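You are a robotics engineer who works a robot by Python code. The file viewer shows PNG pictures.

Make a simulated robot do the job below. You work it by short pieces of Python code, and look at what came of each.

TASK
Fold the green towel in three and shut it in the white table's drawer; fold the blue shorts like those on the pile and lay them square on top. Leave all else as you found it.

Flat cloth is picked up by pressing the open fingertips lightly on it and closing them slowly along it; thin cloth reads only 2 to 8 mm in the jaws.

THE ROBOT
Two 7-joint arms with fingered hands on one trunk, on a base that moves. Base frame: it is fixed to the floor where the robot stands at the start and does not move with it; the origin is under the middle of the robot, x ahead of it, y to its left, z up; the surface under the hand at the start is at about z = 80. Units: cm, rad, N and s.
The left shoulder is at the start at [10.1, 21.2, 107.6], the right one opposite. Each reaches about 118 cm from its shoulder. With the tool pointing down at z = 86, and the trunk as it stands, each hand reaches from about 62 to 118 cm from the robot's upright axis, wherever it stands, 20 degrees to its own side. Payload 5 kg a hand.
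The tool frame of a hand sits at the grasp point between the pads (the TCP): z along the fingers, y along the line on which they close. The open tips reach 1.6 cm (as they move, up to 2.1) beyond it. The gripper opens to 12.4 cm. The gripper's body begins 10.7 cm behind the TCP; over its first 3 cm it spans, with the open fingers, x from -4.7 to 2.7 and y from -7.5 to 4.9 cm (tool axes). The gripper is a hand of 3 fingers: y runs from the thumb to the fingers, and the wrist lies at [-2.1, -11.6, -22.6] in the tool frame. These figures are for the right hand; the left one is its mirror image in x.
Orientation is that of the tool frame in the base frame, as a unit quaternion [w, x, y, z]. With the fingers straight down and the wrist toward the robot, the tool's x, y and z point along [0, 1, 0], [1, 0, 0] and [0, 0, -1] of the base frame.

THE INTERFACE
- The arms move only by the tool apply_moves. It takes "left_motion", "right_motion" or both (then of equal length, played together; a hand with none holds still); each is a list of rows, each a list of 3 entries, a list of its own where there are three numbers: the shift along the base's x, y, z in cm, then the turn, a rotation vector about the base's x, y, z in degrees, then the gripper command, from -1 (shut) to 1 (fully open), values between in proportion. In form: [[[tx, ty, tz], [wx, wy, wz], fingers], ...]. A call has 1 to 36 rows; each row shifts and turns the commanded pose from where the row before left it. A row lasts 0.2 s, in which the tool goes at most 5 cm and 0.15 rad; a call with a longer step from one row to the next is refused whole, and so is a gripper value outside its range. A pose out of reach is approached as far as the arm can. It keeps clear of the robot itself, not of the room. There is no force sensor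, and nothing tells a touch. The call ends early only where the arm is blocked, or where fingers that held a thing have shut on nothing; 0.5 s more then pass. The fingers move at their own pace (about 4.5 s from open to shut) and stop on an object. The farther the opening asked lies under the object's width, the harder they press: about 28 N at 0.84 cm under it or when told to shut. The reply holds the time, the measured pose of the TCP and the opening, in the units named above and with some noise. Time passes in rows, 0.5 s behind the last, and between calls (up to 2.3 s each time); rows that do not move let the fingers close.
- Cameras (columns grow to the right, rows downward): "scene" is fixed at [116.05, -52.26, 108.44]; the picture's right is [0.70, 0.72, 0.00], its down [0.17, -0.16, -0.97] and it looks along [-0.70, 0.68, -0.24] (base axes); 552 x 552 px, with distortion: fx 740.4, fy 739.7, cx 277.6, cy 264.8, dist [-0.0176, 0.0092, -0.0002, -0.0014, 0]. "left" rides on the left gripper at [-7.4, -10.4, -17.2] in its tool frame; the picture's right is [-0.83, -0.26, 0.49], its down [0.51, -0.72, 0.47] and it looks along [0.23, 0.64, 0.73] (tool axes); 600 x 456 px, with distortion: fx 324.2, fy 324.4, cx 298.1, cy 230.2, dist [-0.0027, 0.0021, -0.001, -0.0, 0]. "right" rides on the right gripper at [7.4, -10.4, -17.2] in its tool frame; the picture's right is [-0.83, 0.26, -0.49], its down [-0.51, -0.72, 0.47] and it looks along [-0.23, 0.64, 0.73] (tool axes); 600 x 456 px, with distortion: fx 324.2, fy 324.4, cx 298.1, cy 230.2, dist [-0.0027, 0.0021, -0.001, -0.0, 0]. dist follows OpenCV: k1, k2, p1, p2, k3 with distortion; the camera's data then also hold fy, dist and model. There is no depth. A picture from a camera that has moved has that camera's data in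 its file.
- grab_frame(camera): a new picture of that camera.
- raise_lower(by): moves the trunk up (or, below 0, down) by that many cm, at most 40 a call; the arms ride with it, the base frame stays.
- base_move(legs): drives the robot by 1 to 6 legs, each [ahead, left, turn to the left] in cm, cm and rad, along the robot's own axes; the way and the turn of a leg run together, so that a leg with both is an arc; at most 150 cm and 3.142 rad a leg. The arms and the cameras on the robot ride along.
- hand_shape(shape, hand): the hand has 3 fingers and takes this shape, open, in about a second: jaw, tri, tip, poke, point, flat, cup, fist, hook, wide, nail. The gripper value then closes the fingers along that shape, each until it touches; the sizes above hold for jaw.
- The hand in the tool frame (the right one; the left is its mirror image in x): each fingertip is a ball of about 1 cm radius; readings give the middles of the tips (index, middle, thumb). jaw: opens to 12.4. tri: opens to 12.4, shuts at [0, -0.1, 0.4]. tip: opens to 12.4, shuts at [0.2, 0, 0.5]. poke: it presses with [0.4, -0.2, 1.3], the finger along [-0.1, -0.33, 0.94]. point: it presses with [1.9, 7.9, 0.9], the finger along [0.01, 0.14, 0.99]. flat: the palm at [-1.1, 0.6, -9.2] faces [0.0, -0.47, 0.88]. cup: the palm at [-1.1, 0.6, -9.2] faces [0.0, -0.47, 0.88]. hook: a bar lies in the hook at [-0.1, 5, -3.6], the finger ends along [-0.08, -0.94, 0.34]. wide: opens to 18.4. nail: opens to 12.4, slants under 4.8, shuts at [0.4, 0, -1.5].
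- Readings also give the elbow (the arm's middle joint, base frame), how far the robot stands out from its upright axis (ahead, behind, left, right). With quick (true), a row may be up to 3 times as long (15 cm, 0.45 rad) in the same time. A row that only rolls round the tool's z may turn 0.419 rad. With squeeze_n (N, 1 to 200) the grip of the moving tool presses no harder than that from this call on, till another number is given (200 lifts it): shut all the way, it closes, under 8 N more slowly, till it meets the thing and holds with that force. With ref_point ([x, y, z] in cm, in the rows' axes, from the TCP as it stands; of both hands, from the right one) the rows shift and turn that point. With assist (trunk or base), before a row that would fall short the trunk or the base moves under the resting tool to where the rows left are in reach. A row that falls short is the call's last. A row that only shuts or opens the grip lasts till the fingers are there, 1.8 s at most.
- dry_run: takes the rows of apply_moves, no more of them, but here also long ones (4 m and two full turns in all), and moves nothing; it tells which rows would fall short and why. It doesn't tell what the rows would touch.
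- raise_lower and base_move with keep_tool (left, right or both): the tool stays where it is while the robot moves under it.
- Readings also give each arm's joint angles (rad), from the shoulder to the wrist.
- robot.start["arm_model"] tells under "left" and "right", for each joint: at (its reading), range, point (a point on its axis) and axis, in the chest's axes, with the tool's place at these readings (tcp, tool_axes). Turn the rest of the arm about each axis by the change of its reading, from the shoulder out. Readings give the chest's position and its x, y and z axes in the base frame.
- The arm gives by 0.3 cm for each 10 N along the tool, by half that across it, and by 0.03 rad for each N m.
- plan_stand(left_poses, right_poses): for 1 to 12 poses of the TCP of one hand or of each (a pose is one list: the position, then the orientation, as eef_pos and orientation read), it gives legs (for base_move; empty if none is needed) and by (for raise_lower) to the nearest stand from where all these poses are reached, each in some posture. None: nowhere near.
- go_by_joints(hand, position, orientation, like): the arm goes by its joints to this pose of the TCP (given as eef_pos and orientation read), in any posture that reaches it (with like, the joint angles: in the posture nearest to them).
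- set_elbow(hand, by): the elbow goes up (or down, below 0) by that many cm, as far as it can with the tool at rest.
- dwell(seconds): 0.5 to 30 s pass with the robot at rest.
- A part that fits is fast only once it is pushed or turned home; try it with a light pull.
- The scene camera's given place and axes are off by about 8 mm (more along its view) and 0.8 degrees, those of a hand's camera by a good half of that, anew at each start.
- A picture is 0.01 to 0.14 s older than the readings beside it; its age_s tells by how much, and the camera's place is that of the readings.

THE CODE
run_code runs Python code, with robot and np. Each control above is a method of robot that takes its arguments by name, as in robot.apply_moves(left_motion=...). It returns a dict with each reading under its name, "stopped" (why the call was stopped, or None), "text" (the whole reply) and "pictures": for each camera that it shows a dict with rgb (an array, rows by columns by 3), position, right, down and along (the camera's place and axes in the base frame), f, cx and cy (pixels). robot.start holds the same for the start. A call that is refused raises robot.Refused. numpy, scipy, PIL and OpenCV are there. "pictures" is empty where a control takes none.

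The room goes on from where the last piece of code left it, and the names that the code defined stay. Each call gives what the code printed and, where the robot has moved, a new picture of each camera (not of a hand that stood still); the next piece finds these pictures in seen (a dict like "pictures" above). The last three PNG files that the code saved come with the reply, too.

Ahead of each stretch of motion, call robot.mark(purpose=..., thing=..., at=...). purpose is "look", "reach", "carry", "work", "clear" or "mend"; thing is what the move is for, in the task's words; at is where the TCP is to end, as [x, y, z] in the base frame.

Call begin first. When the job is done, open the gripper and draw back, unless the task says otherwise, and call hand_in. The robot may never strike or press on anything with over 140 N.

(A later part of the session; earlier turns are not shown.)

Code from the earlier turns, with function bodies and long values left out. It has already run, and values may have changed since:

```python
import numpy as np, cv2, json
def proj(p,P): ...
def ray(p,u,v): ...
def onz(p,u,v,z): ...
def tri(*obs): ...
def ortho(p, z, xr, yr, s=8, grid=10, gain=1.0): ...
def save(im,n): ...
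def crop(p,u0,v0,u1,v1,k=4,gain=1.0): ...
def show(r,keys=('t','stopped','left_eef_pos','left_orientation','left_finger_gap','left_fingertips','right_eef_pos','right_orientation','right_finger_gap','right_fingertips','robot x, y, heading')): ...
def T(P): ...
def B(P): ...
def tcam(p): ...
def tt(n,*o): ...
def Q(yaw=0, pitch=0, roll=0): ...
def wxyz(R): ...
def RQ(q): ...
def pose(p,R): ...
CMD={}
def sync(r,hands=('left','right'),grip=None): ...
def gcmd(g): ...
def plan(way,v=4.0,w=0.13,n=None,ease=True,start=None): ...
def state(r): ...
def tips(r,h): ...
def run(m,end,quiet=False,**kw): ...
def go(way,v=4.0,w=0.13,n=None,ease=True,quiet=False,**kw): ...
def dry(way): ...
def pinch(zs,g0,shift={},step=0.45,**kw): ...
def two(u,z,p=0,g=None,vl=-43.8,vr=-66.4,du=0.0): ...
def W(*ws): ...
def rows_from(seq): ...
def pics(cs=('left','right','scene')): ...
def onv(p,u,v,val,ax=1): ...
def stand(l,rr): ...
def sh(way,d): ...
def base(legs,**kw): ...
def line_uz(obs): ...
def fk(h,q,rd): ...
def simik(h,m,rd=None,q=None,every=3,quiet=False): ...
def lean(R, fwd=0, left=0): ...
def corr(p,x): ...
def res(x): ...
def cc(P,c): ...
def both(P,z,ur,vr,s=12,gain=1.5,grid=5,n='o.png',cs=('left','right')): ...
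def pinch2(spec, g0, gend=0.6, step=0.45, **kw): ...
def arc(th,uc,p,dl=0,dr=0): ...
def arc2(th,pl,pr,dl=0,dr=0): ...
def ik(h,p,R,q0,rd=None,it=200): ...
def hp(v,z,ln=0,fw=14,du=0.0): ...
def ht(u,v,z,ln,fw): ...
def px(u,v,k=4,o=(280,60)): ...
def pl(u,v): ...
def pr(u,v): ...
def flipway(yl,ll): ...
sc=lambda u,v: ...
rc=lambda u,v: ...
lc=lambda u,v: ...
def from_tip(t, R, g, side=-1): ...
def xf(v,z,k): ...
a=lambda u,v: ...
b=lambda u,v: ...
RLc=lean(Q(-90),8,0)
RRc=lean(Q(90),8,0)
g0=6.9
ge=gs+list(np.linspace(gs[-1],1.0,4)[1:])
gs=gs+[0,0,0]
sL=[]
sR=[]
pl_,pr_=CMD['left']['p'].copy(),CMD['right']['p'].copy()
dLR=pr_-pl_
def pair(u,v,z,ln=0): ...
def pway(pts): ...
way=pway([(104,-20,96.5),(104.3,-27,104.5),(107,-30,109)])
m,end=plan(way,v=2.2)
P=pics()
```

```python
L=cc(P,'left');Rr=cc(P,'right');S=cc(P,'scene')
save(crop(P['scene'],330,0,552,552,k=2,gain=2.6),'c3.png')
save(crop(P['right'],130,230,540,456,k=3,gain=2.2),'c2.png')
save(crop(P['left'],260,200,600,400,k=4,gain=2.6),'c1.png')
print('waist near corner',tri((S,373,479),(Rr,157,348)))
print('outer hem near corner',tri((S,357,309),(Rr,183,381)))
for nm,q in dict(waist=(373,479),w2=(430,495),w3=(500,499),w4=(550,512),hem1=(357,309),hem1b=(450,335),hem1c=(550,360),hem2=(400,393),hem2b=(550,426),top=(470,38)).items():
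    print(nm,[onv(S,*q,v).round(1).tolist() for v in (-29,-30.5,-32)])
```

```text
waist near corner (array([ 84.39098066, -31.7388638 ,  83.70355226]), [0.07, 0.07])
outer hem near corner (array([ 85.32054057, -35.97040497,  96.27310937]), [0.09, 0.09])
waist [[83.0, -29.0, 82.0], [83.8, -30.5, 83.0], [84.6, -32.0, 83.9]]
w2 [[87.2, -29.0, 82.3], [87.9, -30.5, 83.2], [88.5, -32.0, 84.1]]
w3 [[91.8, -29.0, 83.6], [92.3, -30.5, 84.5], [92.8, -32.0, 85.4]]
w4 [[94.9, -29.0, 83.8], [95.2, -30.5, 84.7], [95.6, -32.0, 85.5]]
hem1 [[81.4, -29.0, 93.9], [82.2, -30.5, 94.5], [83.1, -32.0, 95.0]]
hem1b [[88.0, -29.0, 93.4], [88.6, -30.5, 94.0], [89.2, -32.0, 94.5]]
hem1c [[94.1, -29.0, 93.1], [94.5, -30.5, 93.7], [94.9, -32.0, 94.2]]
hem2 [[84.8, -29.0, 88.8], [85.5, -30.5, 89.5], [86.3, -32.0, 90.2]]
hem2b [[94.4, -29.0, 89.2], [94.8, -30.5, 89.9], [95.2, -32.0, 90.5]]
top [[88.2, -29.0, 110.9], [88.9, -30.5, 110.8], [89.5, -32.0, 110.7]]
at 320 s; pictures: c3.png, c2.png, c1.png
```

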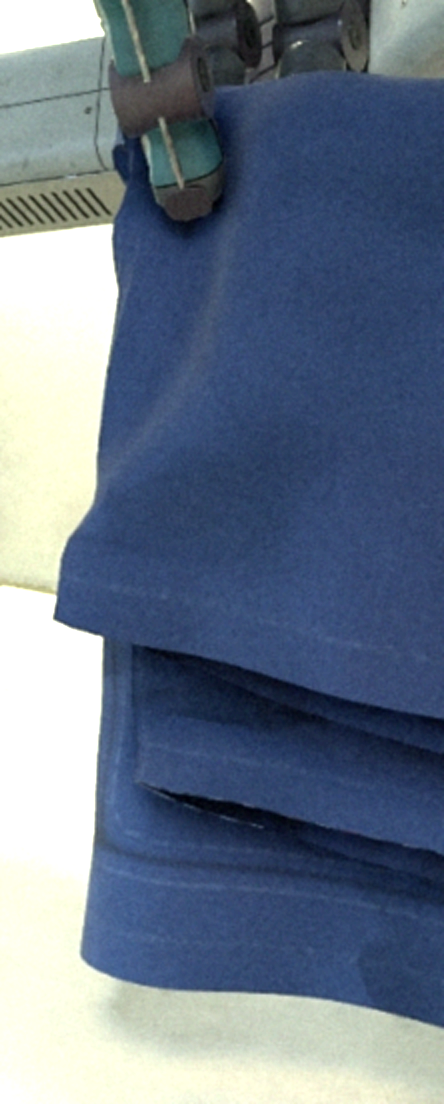

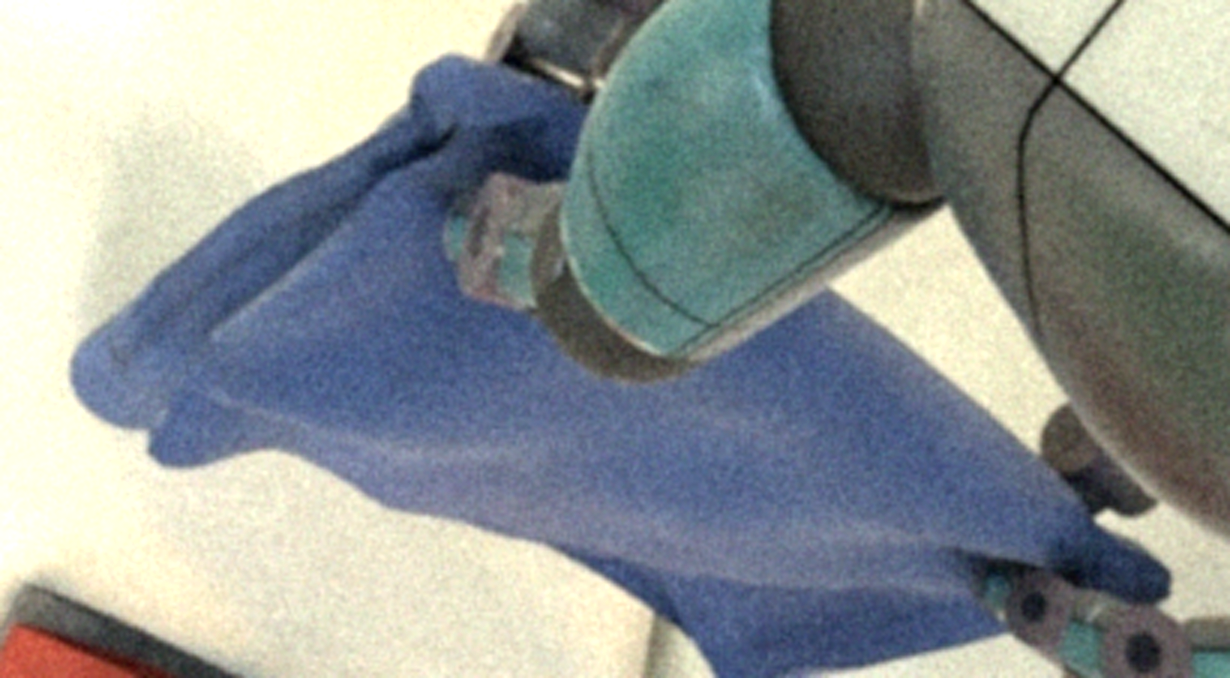

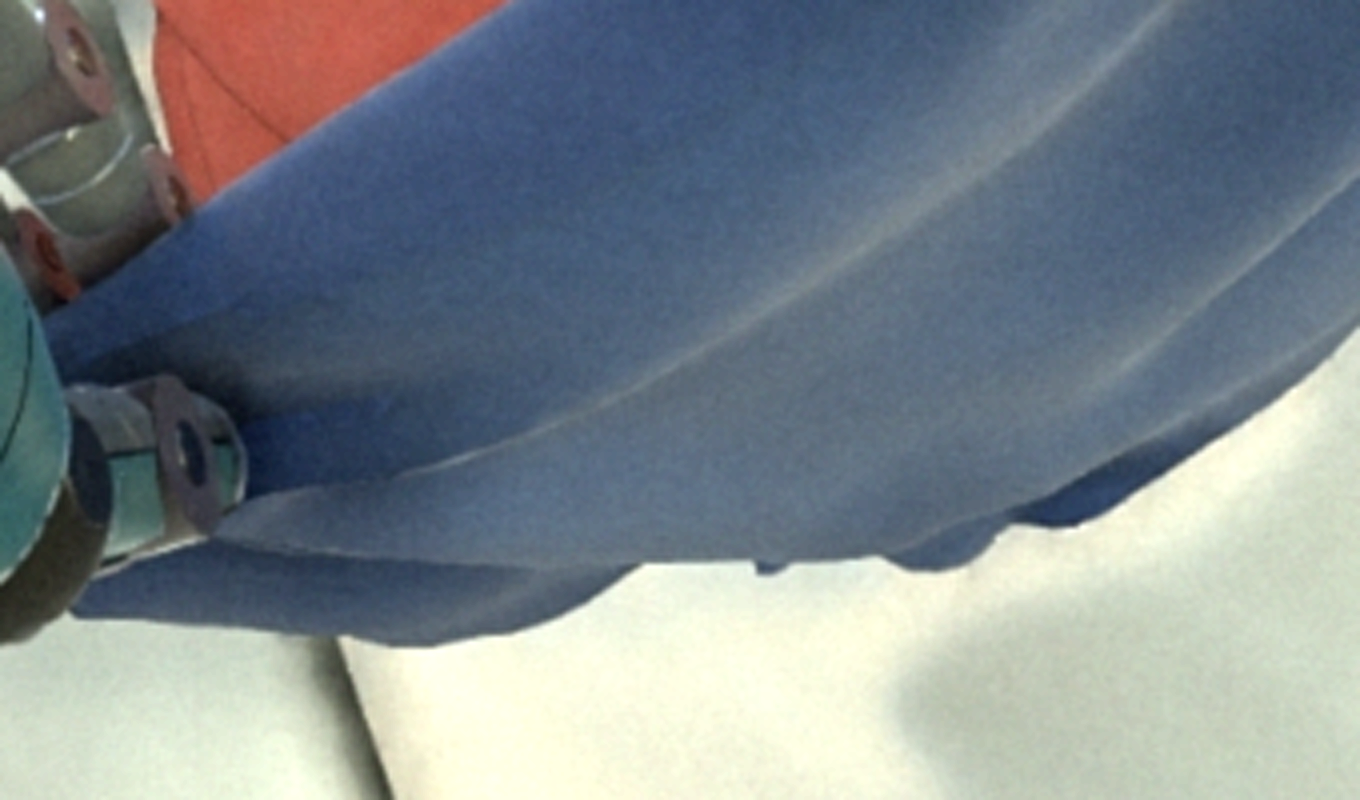

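```python
r=base([[0,-22,0]],keep_tool='both')
pl_,pr_=CMD['left']['p'].copy(),CMD['right']['p'].copy(); print(pl_,pr_,pr_-pl_)
lay=[(109.5,-33.5,110.6,0),(110.6,-37.2,109.2,0),(110.6,-39.3,107.3,0),(110.6,-43.5,103,2),(110.6,-49,97.6,4),(110.6,-56,92,7),(110.6,-61.5,88.5,9),(110.6,-64,86.8,10)]
m,end=plan(pway(lay),v=2.0); print(len(m['left_motion']),robot.dry_run(**m)['text'][:100])
for h in('left','right'):
    q=simik(h,m,every=6)
P=pics()
both(P,82.6,(80,122),(-78,-28),s=12,gain=2.0,n='o.png')
```

```text
t 327.6 stopped None base [ 18.97 -42.81] 0.169 chest [ 27.43 -42.35 108.79]
  left [106.99 -29.92 108.97] err [0. 0. 0.] rot err [0. 0. 0.] gap 0.66 tips [[106.03, -31.23, 108.3], [108.58, -31.13, 108.79], [106.84, -28.79, 108.69]] elbow [ 71.49   0.85 111.1 ]
  right [ 86.69 -30.5  109.22] err [0. 0. 0.] rot err [0. 0. 0.] gap 1.07 tips [[86.1, -28.96, 108.62], [88.18, -29.02, 108.99], [86.57, -31.47, 109.08]] elbow [ 71.45 -82.26 119.79]
[106.98901988 -29.91710086 108.97      ] [ 86.69345842 -30.50112566 109.22      ] [-20.29556146  -0.5840248    0.25      ]
28 every row is in reach
left fingertips at the last pose, as now bent (base frame): [[119.2, -45.6, 86
1 [107. -30. 109.] [ 2.26  0.53 -1.07  1.16  1.83 -1.57 -0.91] elbow [ 72.   0. 111.] wrist [106. -19. 132.]
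7 [111. -38. 108.] [ 2.28  0.37 -1.1   1.01  1.8  -1.53 -0.92] elbow [ 75.  -7. 112.] wrist [110. -27. 131.]
13 [111. -45. 101.] [ 2.22  0.3  -1.16  1.04  1.73 -1.43 -0.87] elbow [ 76. -10. 109.] wrist [110. -35. 124.]
19 [111. -53.  94.] [ 2.18  0.18 -1.23  1.    1.66 -1.36 -0.83] elbow [ 77. -16. 107.] wrist [110. -44. 118.]
25 [111. -61.  89.] [ 2.16  0.01 -1.29  0.85  1.6  -1.31 -0.83] elbow [ 77. -24. 106.] wrist [110. -53. 113.]
28 [111. -64.  87.] [ 2.15 -0.06 -1.31  0.77  1.58 -1.29 -0.84] elbow [ 77. -27. 106.] wrist [110. -56. 111.]
1 [ 87. -31. 110.] [ 2.48  0.48 -1.39  1.72  1.92 -1.18 -0.32] elbow [ 71. -82. 120.] wrist [ 86. -43. 132.]
7 [ 90. -39. 109.] [ 2.44  0.6  -1.37  1.7   1.96 -1.22 -0.46] elbow [ 69. -88. 118.] wrist [ 89. -50. 131.]
13 [ 90. -46. 101.] [ 2.32  0.77 -1.37  1.81  1.95 -1.15 -0.57] elbow [ 66. -94. 112.] wrist [ 89. -59. 123.]
19 [ 90. -54.  95.] [ 2.19  0.93 -1.37  1.85  1.98 -1.09 -0.74] elbow [  60. -100.  108.] wrist [ 89. -67. 116.]
25 [ 90. -62.  89.] [ 2.07  1.07 -1.35  1.83  2.07 -1.06 -0.98] elbow [  55. -104.  105.] wrist [ 89. -77. 109.]
28 [ 90. -65.  87.] [ 2.03  1.11 -1.34  1.81  2.11 -1.06 -1.06] elbow [  53. -105.  104.] wrist [ 89. -80. 107.]
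at 328 s; pictures: scene, right, o.png
```

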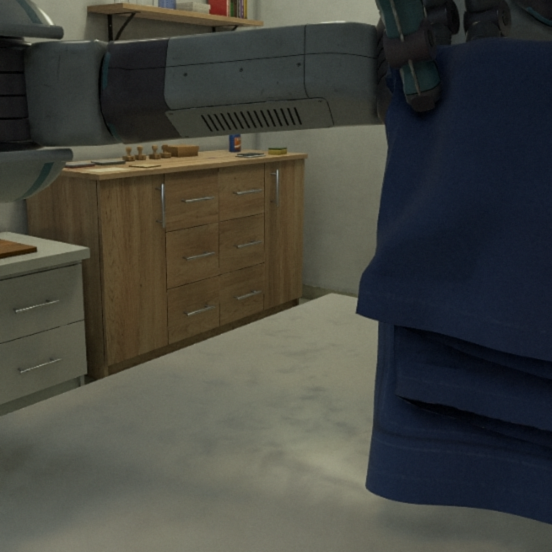

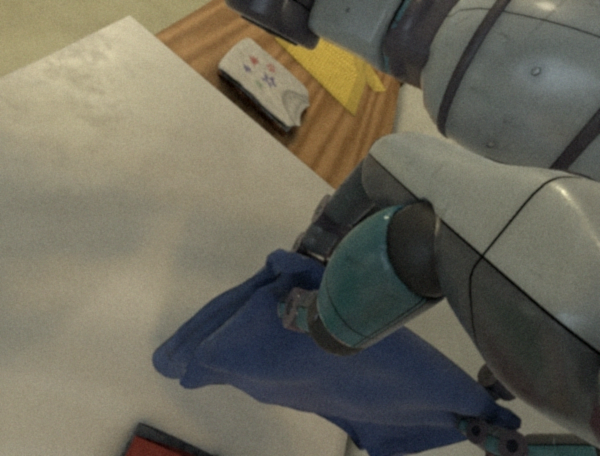

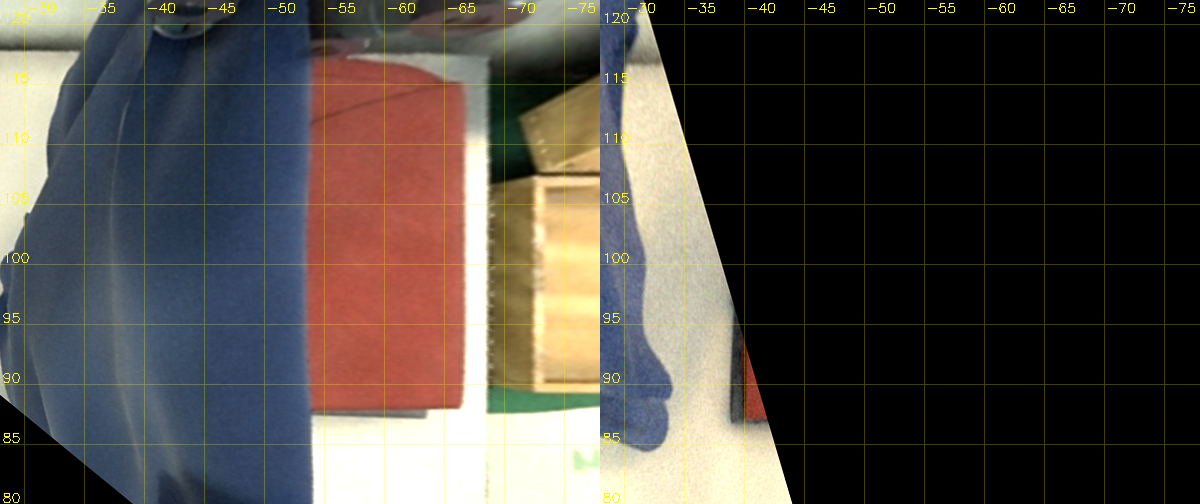

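```python
dLR=np.array([-20.25,-0.58,0.25])
lay=[(109.5,-33,111.3,5),(110.6,-36.8,110.2,12),(110.6,-39,108,15),(110.6,-44,102.8,18),(110.6,-50,96.5,20),(110.6,-56,91.7,17),(110.6,-61.3,89,12)]
m,end=plan(pway(lay),v=2.0); d=robot.dry_run(**m)['text']; print(len(m['left_motion']),d[:100])
assert d.startswith('every row')
r=run(m,end)
P=pics()
both(P,84.5,(80,122),(-78,-28),s=12,gain=2.0,n='o.png')
```

```text
26 every row is in reach
left fingertips at the last pose, as now bent (base frame): [[118.7, -42.8, 88
t 334.3 stopped None base [ 18.97 -42.82] 0.169 chest [ 27.44 -42.34 108.72]
  left [110.56 -61.24  89.  ] err [-0.04  0.06  0.  ] rot err [ 0.3 -0.3  0.2] gap 0.65 tips [[109.6, -62.38, 88.06], [112.16, -62.38, 88.56], [110.45, -60.01, 89.01]] elbow [ 76.75 -25.64 106.59]
  right [ 90.29 -61.95  89.25] err [-0.06 -0.07  0.  ] rot err [ 0.   0.1 -0. ] gap 1.04 tips [[89.7, -60.32, 88.99], [91.82, -60.45, 89.33], [90.17, -62.87, 88.91]] elbow [  54.03 -104.19  102.89]
at 334 s; pictures: scene, right, left, o.png
```

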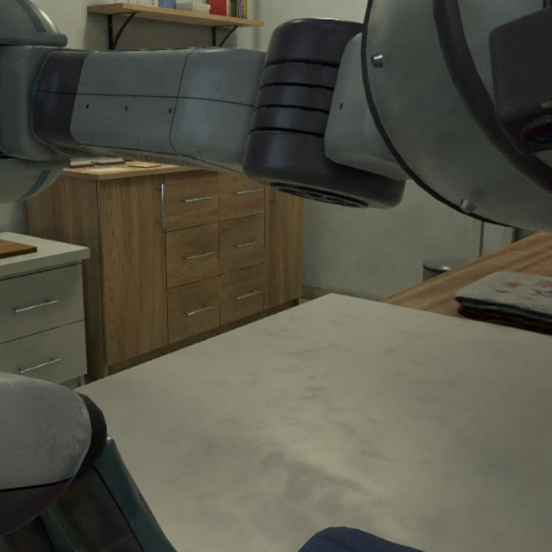

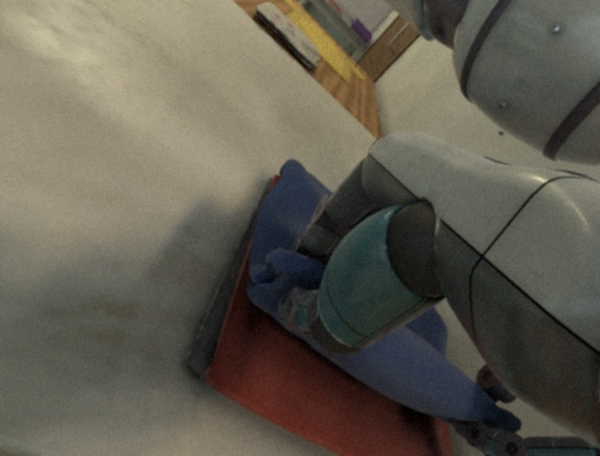

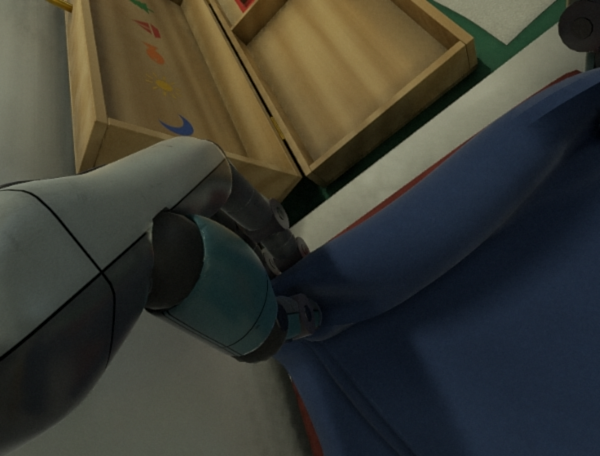

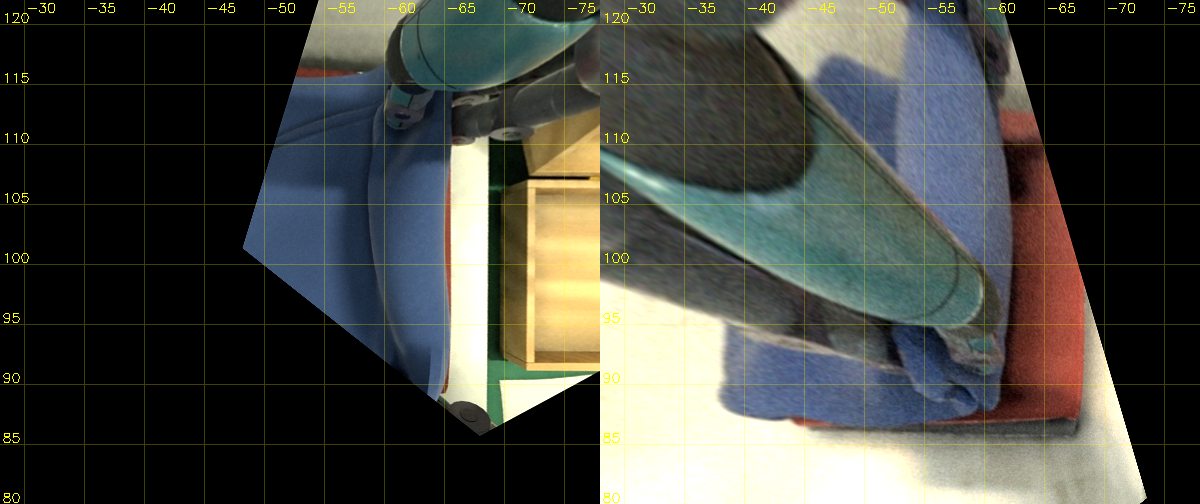

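```python
r=go(pway([(110.6,-63.2,87.6,11),(110.6,-64.1,86.1,11)]),v=1.0,quiet=True)
robot.mark(purpose='clear',thing='blue shorts',at=[float(x) for x in B(np.array([106,-52,104.]))])
pl_,pr_=CMD['left']['p'].copy(),CMD['right']['p'].copy();RL,RR=CMD['left']['R'],CMD['right']['R']
sL=[];sR=[]
for dv,dz in [(0,0),(0.2,0),(0.45,0),(0.7,0),(0.95,0),(1.2,0.1),(1.5,0.3),(1.8,0.9),(2.0,1.9)]:
    sL.append((pl_+[0,-dv*0.8,dz],RL,3.8));sR.append((pr_+[0,-dv,dz],RR,4.2))
r=run(*rows_from({'left':sL,'right':sR}),quiet=True)
way={'left':[((109.8,-65,92),lean(RLc,0,6),None),((106,-47,104),RLc,None)],'right':[((89.8,-66.5,92.3),lean(RRc,0,6),None),((83,-66,104),RRc,None)]}
m,end=plan(way,v=3.0); d=robot.dry_run(**m)['text']; print(len(m['left_motion']),d[:100])
r=run(m,end)
P=pics()
both(P,84.3,(80,122),(-78,-28),s=12,gain=2.0,n='o.png')
```

```text
11 every row is in reach
left fingertips at the last pose, as now bent (base frame): [[112.1, -31.2, 10
t 341.9 stopped None base [ 18.98 -42.83] 0.169 chest [ 27.56 -42.38 108.41]
  left [106.   -47.01 103.97] err [-0.   -0.01 -0.03] rot err [ 0.2 -0.1 -0. ] gap 3.43 tips [[105.19, -49.85, 103.3], [107.54, -49.98, 103.68], [106.03, -43.95, 103.59]] elbow [ 74.38  -6.46 112.92]
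  right [ 83.03 -66.1  104.  ] err [ 0.03 -0.1   0.  ] rot err [ 0.4  0.1 -0.2] gap 4.33 tips [[82.26, -62.97, 103.44], [84.58, -63.0, 103.88], [83.09, -69.27, 103.62]] elbow [  52.01 -105.59  109.49]
at 342 s; pictures: scene, right, left, o.png
```

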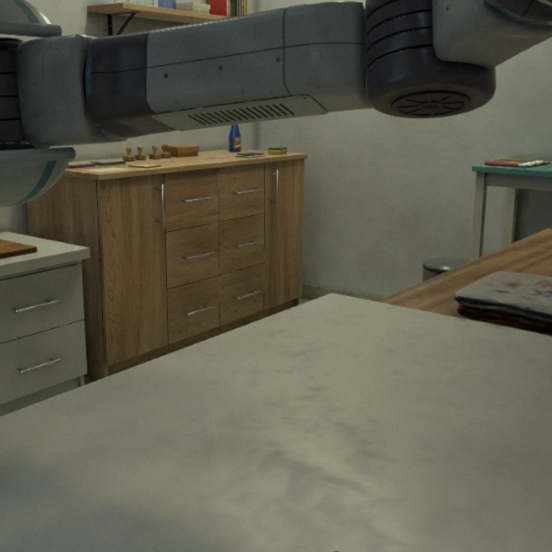

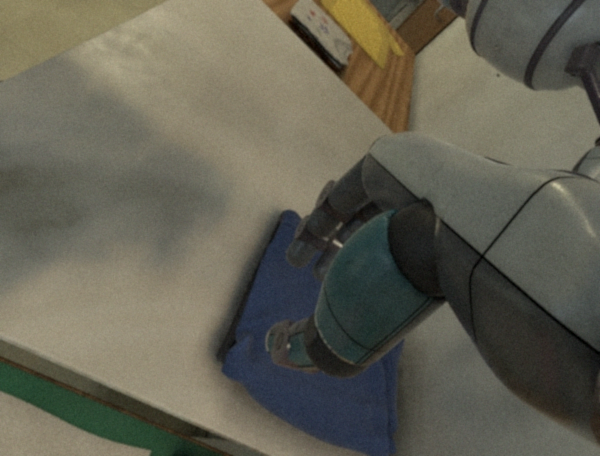

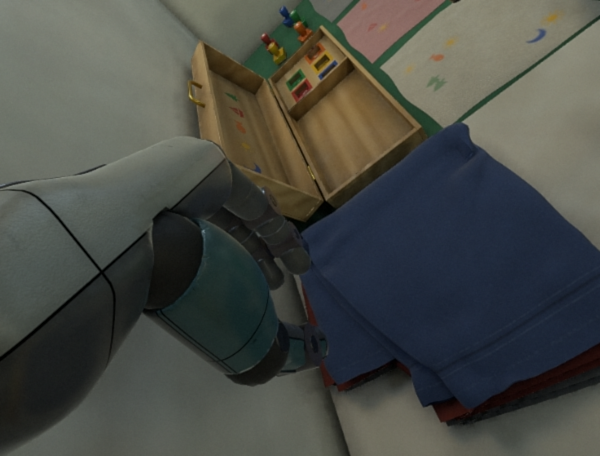

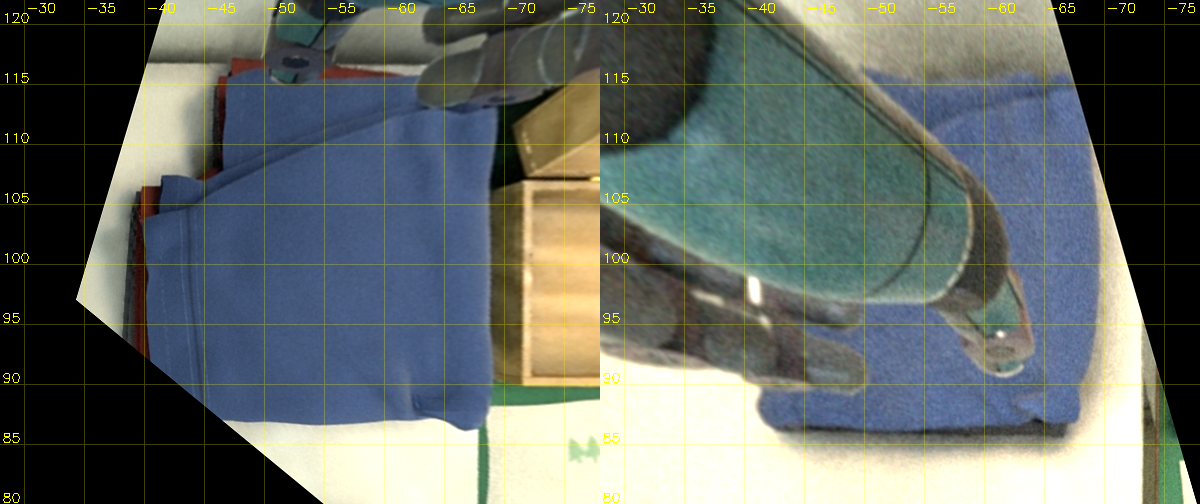

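```python
L=cc(P,'left');Rr=cc(P,'right')
save(crop(P['left'],280,110,600,440,k=4,gain=2.2),'c1.png')
save(crop(P['right'],200,190,420,456,k=4,gain=2.0),'c2.png')
print('box near corner',onz(L,421,127,80.5).round(1),'lid',onz(L,201,41,98.4).round(1))
for nm,q in dict(creaseN=(462,123),creaseM=(385,180),creaseF=(305,230),waistF=(423,406),waistF2=(470,408),waistM=(540,375),waistN=(599,346),near1=(520,178),near2=(599,252),hemF=(336,384)).items():
    print(nm,[onz(L,*q,z).round(1).tolist() for z in (83.5,84.5)])
for nm,q in dict(waistN=(288,211),creaseN=(224,372),creaseM=(300,428),creaseF=(390,455),near=(250,290)).items():
    print('R',nm,[onz(Rr,*q,z).round(1).tolist() for z in (83.5,84.5)])
print(tri((L,462,124),(Rr,226,372)))
```

```text
box near corner [ 89.3 -75.1  80.5] lid [ 113.1 -125.4   98.4]
creaseN [[86.1, -68.2, 83.5], [86.4, -67.3, 84.5]]
creaseM [[98.0, -68.3, 83.5], [98.0, -67.4, 84.5]]
creaseF [[112.5, -70.0, 83.5], [112.0, -69.1, 84.5]]
waistF [[107.6, -41.6, 83.5], [107.3, -41.5, 84.5]]
waistF2 [[103.6, -40.0, 83.5], [103.4, -39.9, 84.5]]
waistM [[97.0, -40.1, 83.5], [97.0, -40.0, 84.5]]
waistN [[92.1, -40.4, 83.5], [92.2, -40.3, 84.5]]
near1 [[86.5, -56.9, 83.5], [86.8, -56.4, 84.5]]
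near2 [[86.9, -46.6, 83.5], [87.2, -46.4, 84.5]]
hemF [[116.1, -47.3, 83.5], [115.5, -47.0, 84.5]]
R waistN [[87.3, -41.1, 83.5], [86.9, -42.1, 84.5]]
R creaseN [[87.6, -67.5, 83.5], [87.2, -67.7, 84.5]]
R creaseM [[99.6, -69.2, 83.5], [98.9, -69.4, 84.5]]
R creaseF [[115.8, -67.3, 83.5], [114.7, -67.6, 84.5]]
R near [[86.6, -57.0, 83.5], [86.3, -57.6, 84.5]]
(array([ 86.91083964, -67.43682552,  84.65460366]), [0.52, 0.52])
at 342 s; pictures: c1.png, c2.png
```

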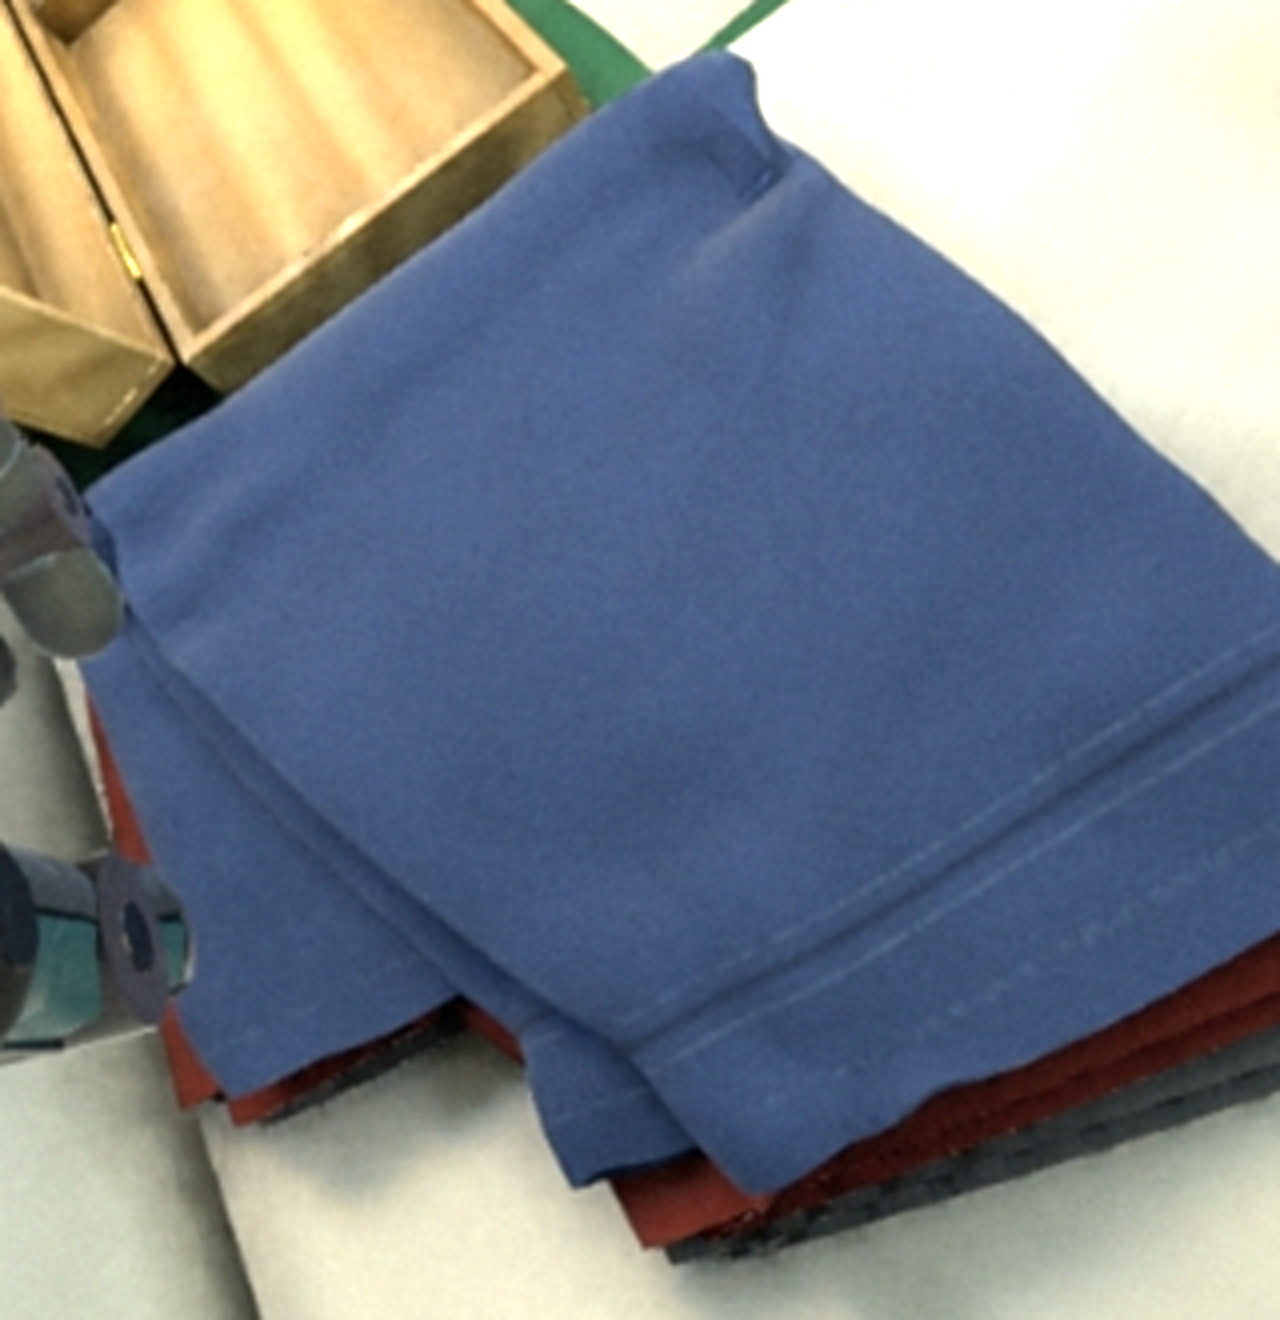

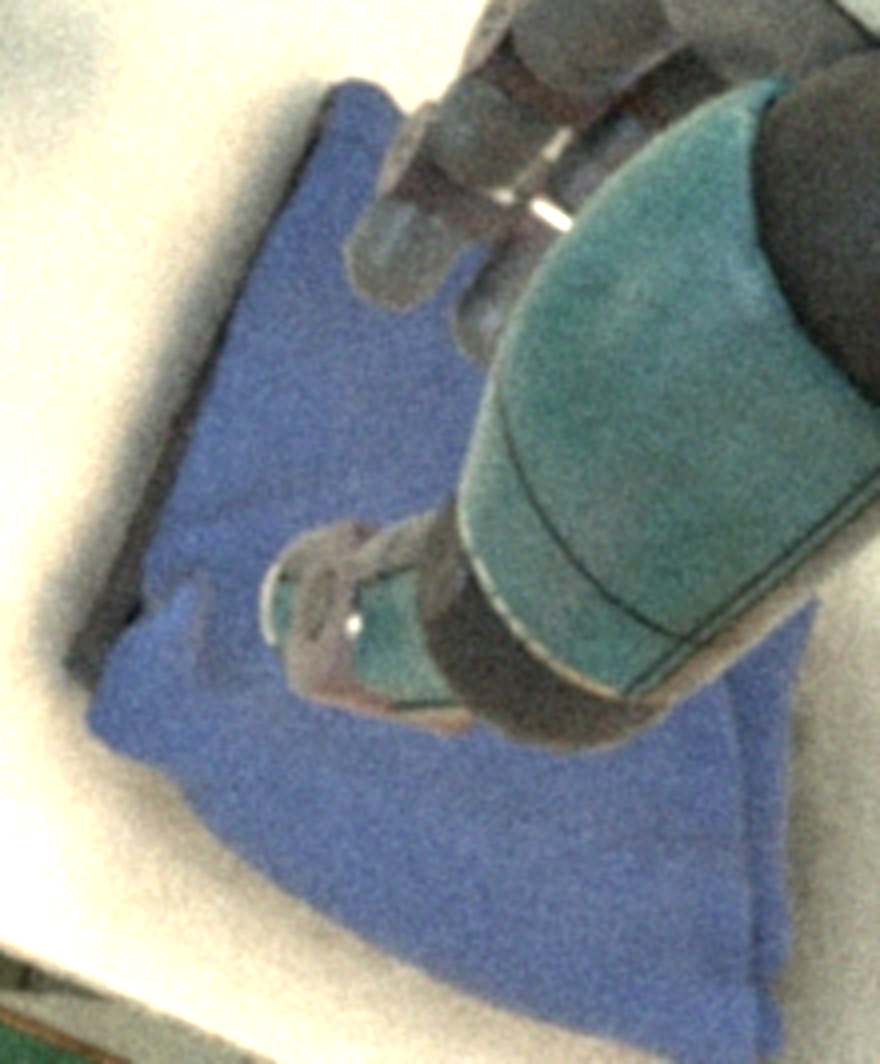

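```python
robot.mark(purpose='clear',thing='blue shorts',at=[float(x) for x in B(np.array([86,-33,108.]))])
way={'left':[((86,-33,108),Q(-75,8),10)],'right':[((72,-68,108),Q(70,8),10)]}
m,end=plan(way,v=2.6); d=robot.dry_run(**m)['text']; print(len(m['left_motion']),d[:100])
assert d.startswith('every row')
r=run(m,end)
P=pics()
save(crop(P['left'],130,40,480,330,k=3,gain=2.0),'c1.png')
```

```text
12 every row is in reach
left fingertips at the last pose, as now bent (base frame): [[90.7, -20.8, 107
t 344.9 stopped None base [ 18.97 -42.82] 0.169 chest [ 27.38 -42.37 109.02]
  left [ 86.   -32.98 107.97] err [ 0.    0.02 -0.03] rot err [ 0.4  0.  -0. ] gap 10.3 tips [[86.62, -39.02, 108.31], [89.19, -38.34, 108.22], [84.39, -27.2, 106.69]] elbow [ 60.58  14.71 111.31]
  right [ 71.99 -68.04 108.04] err [-0.01 -0.04  0.04] rot err [ 0.1 -0.3  0.4] gap 9.98 tips [[73.01, -62.17, 108.34], [75.49, -62.93, 108.32], [69.94, -73.69, 106.81]] elbow [  39.74 -110.17  110.3 ]
at 345 s; pictures: scene, right, left, c1.png
```

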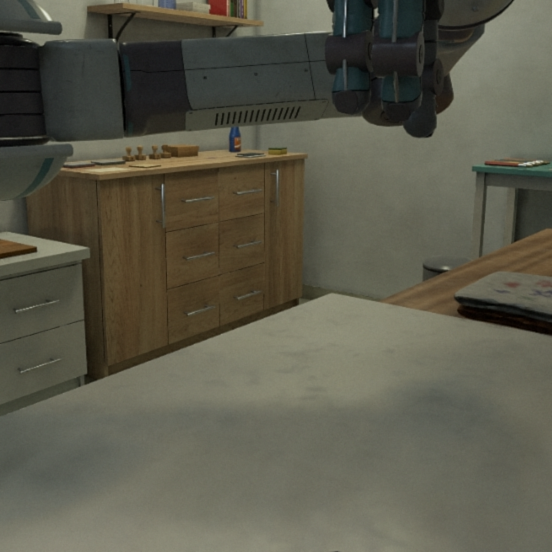

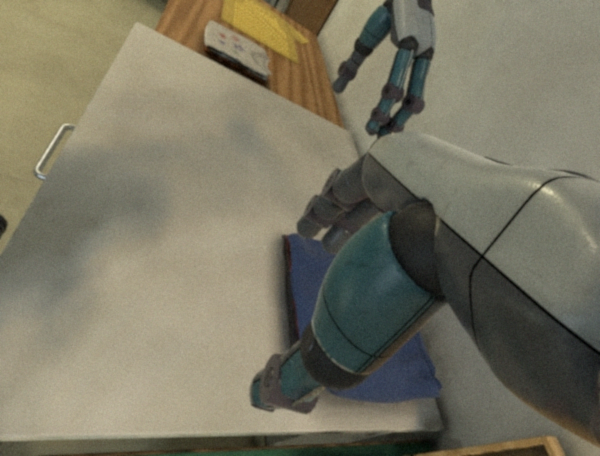

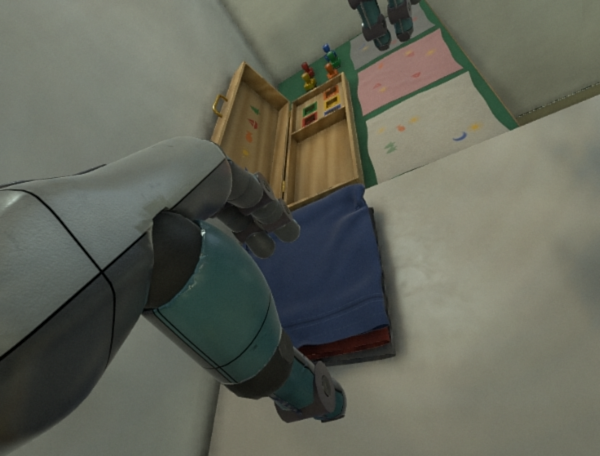

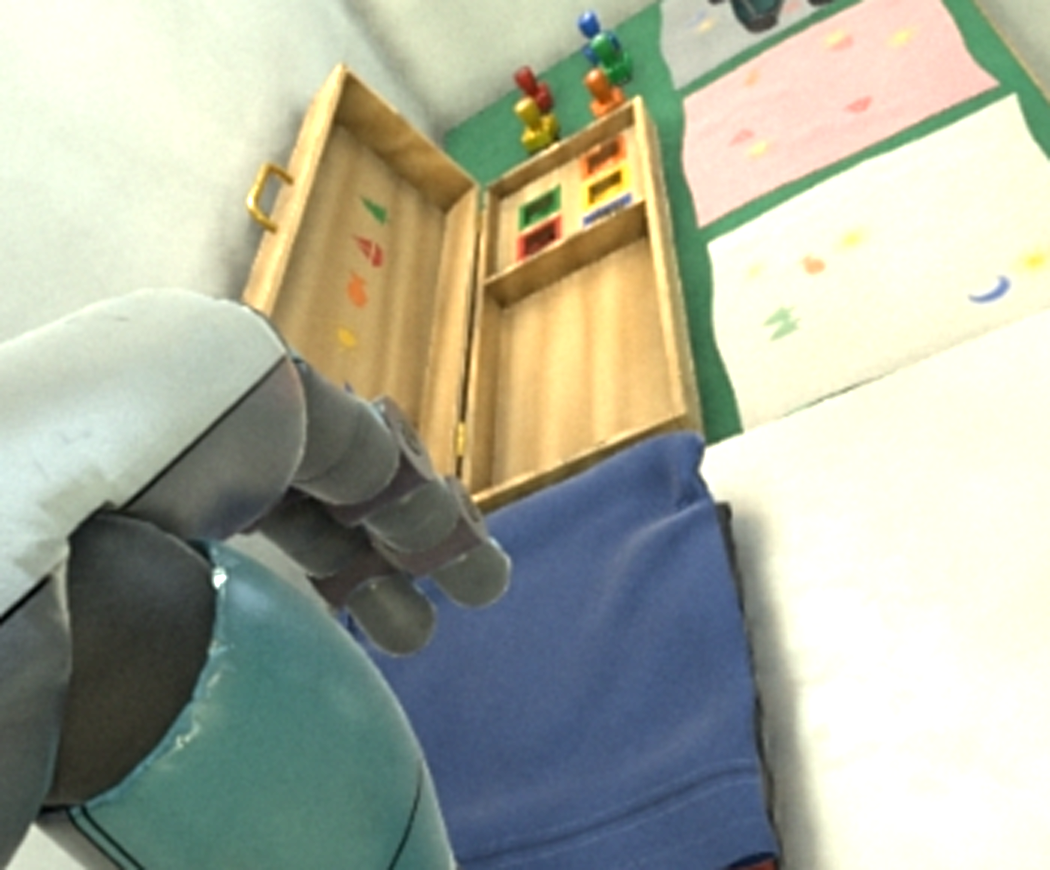

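```python
Rr=cc(P,'right')
print([onz(Rr,*q,72).round(1).tolist() for q in [(62,128),(50,149),(37,170)]], onz(Rr,100,82,79.9).round(1))
```

```text
[[45.6, -20.7, 72.0], [45.7, -27.0, 72.0], [45.6, -32.6, 72.0]] [ 49.2 -13.3  79.9]
at 345 s; pictures: none, as the robot has not moved
```

Request:
hand_in()

```text
Handed in.
```

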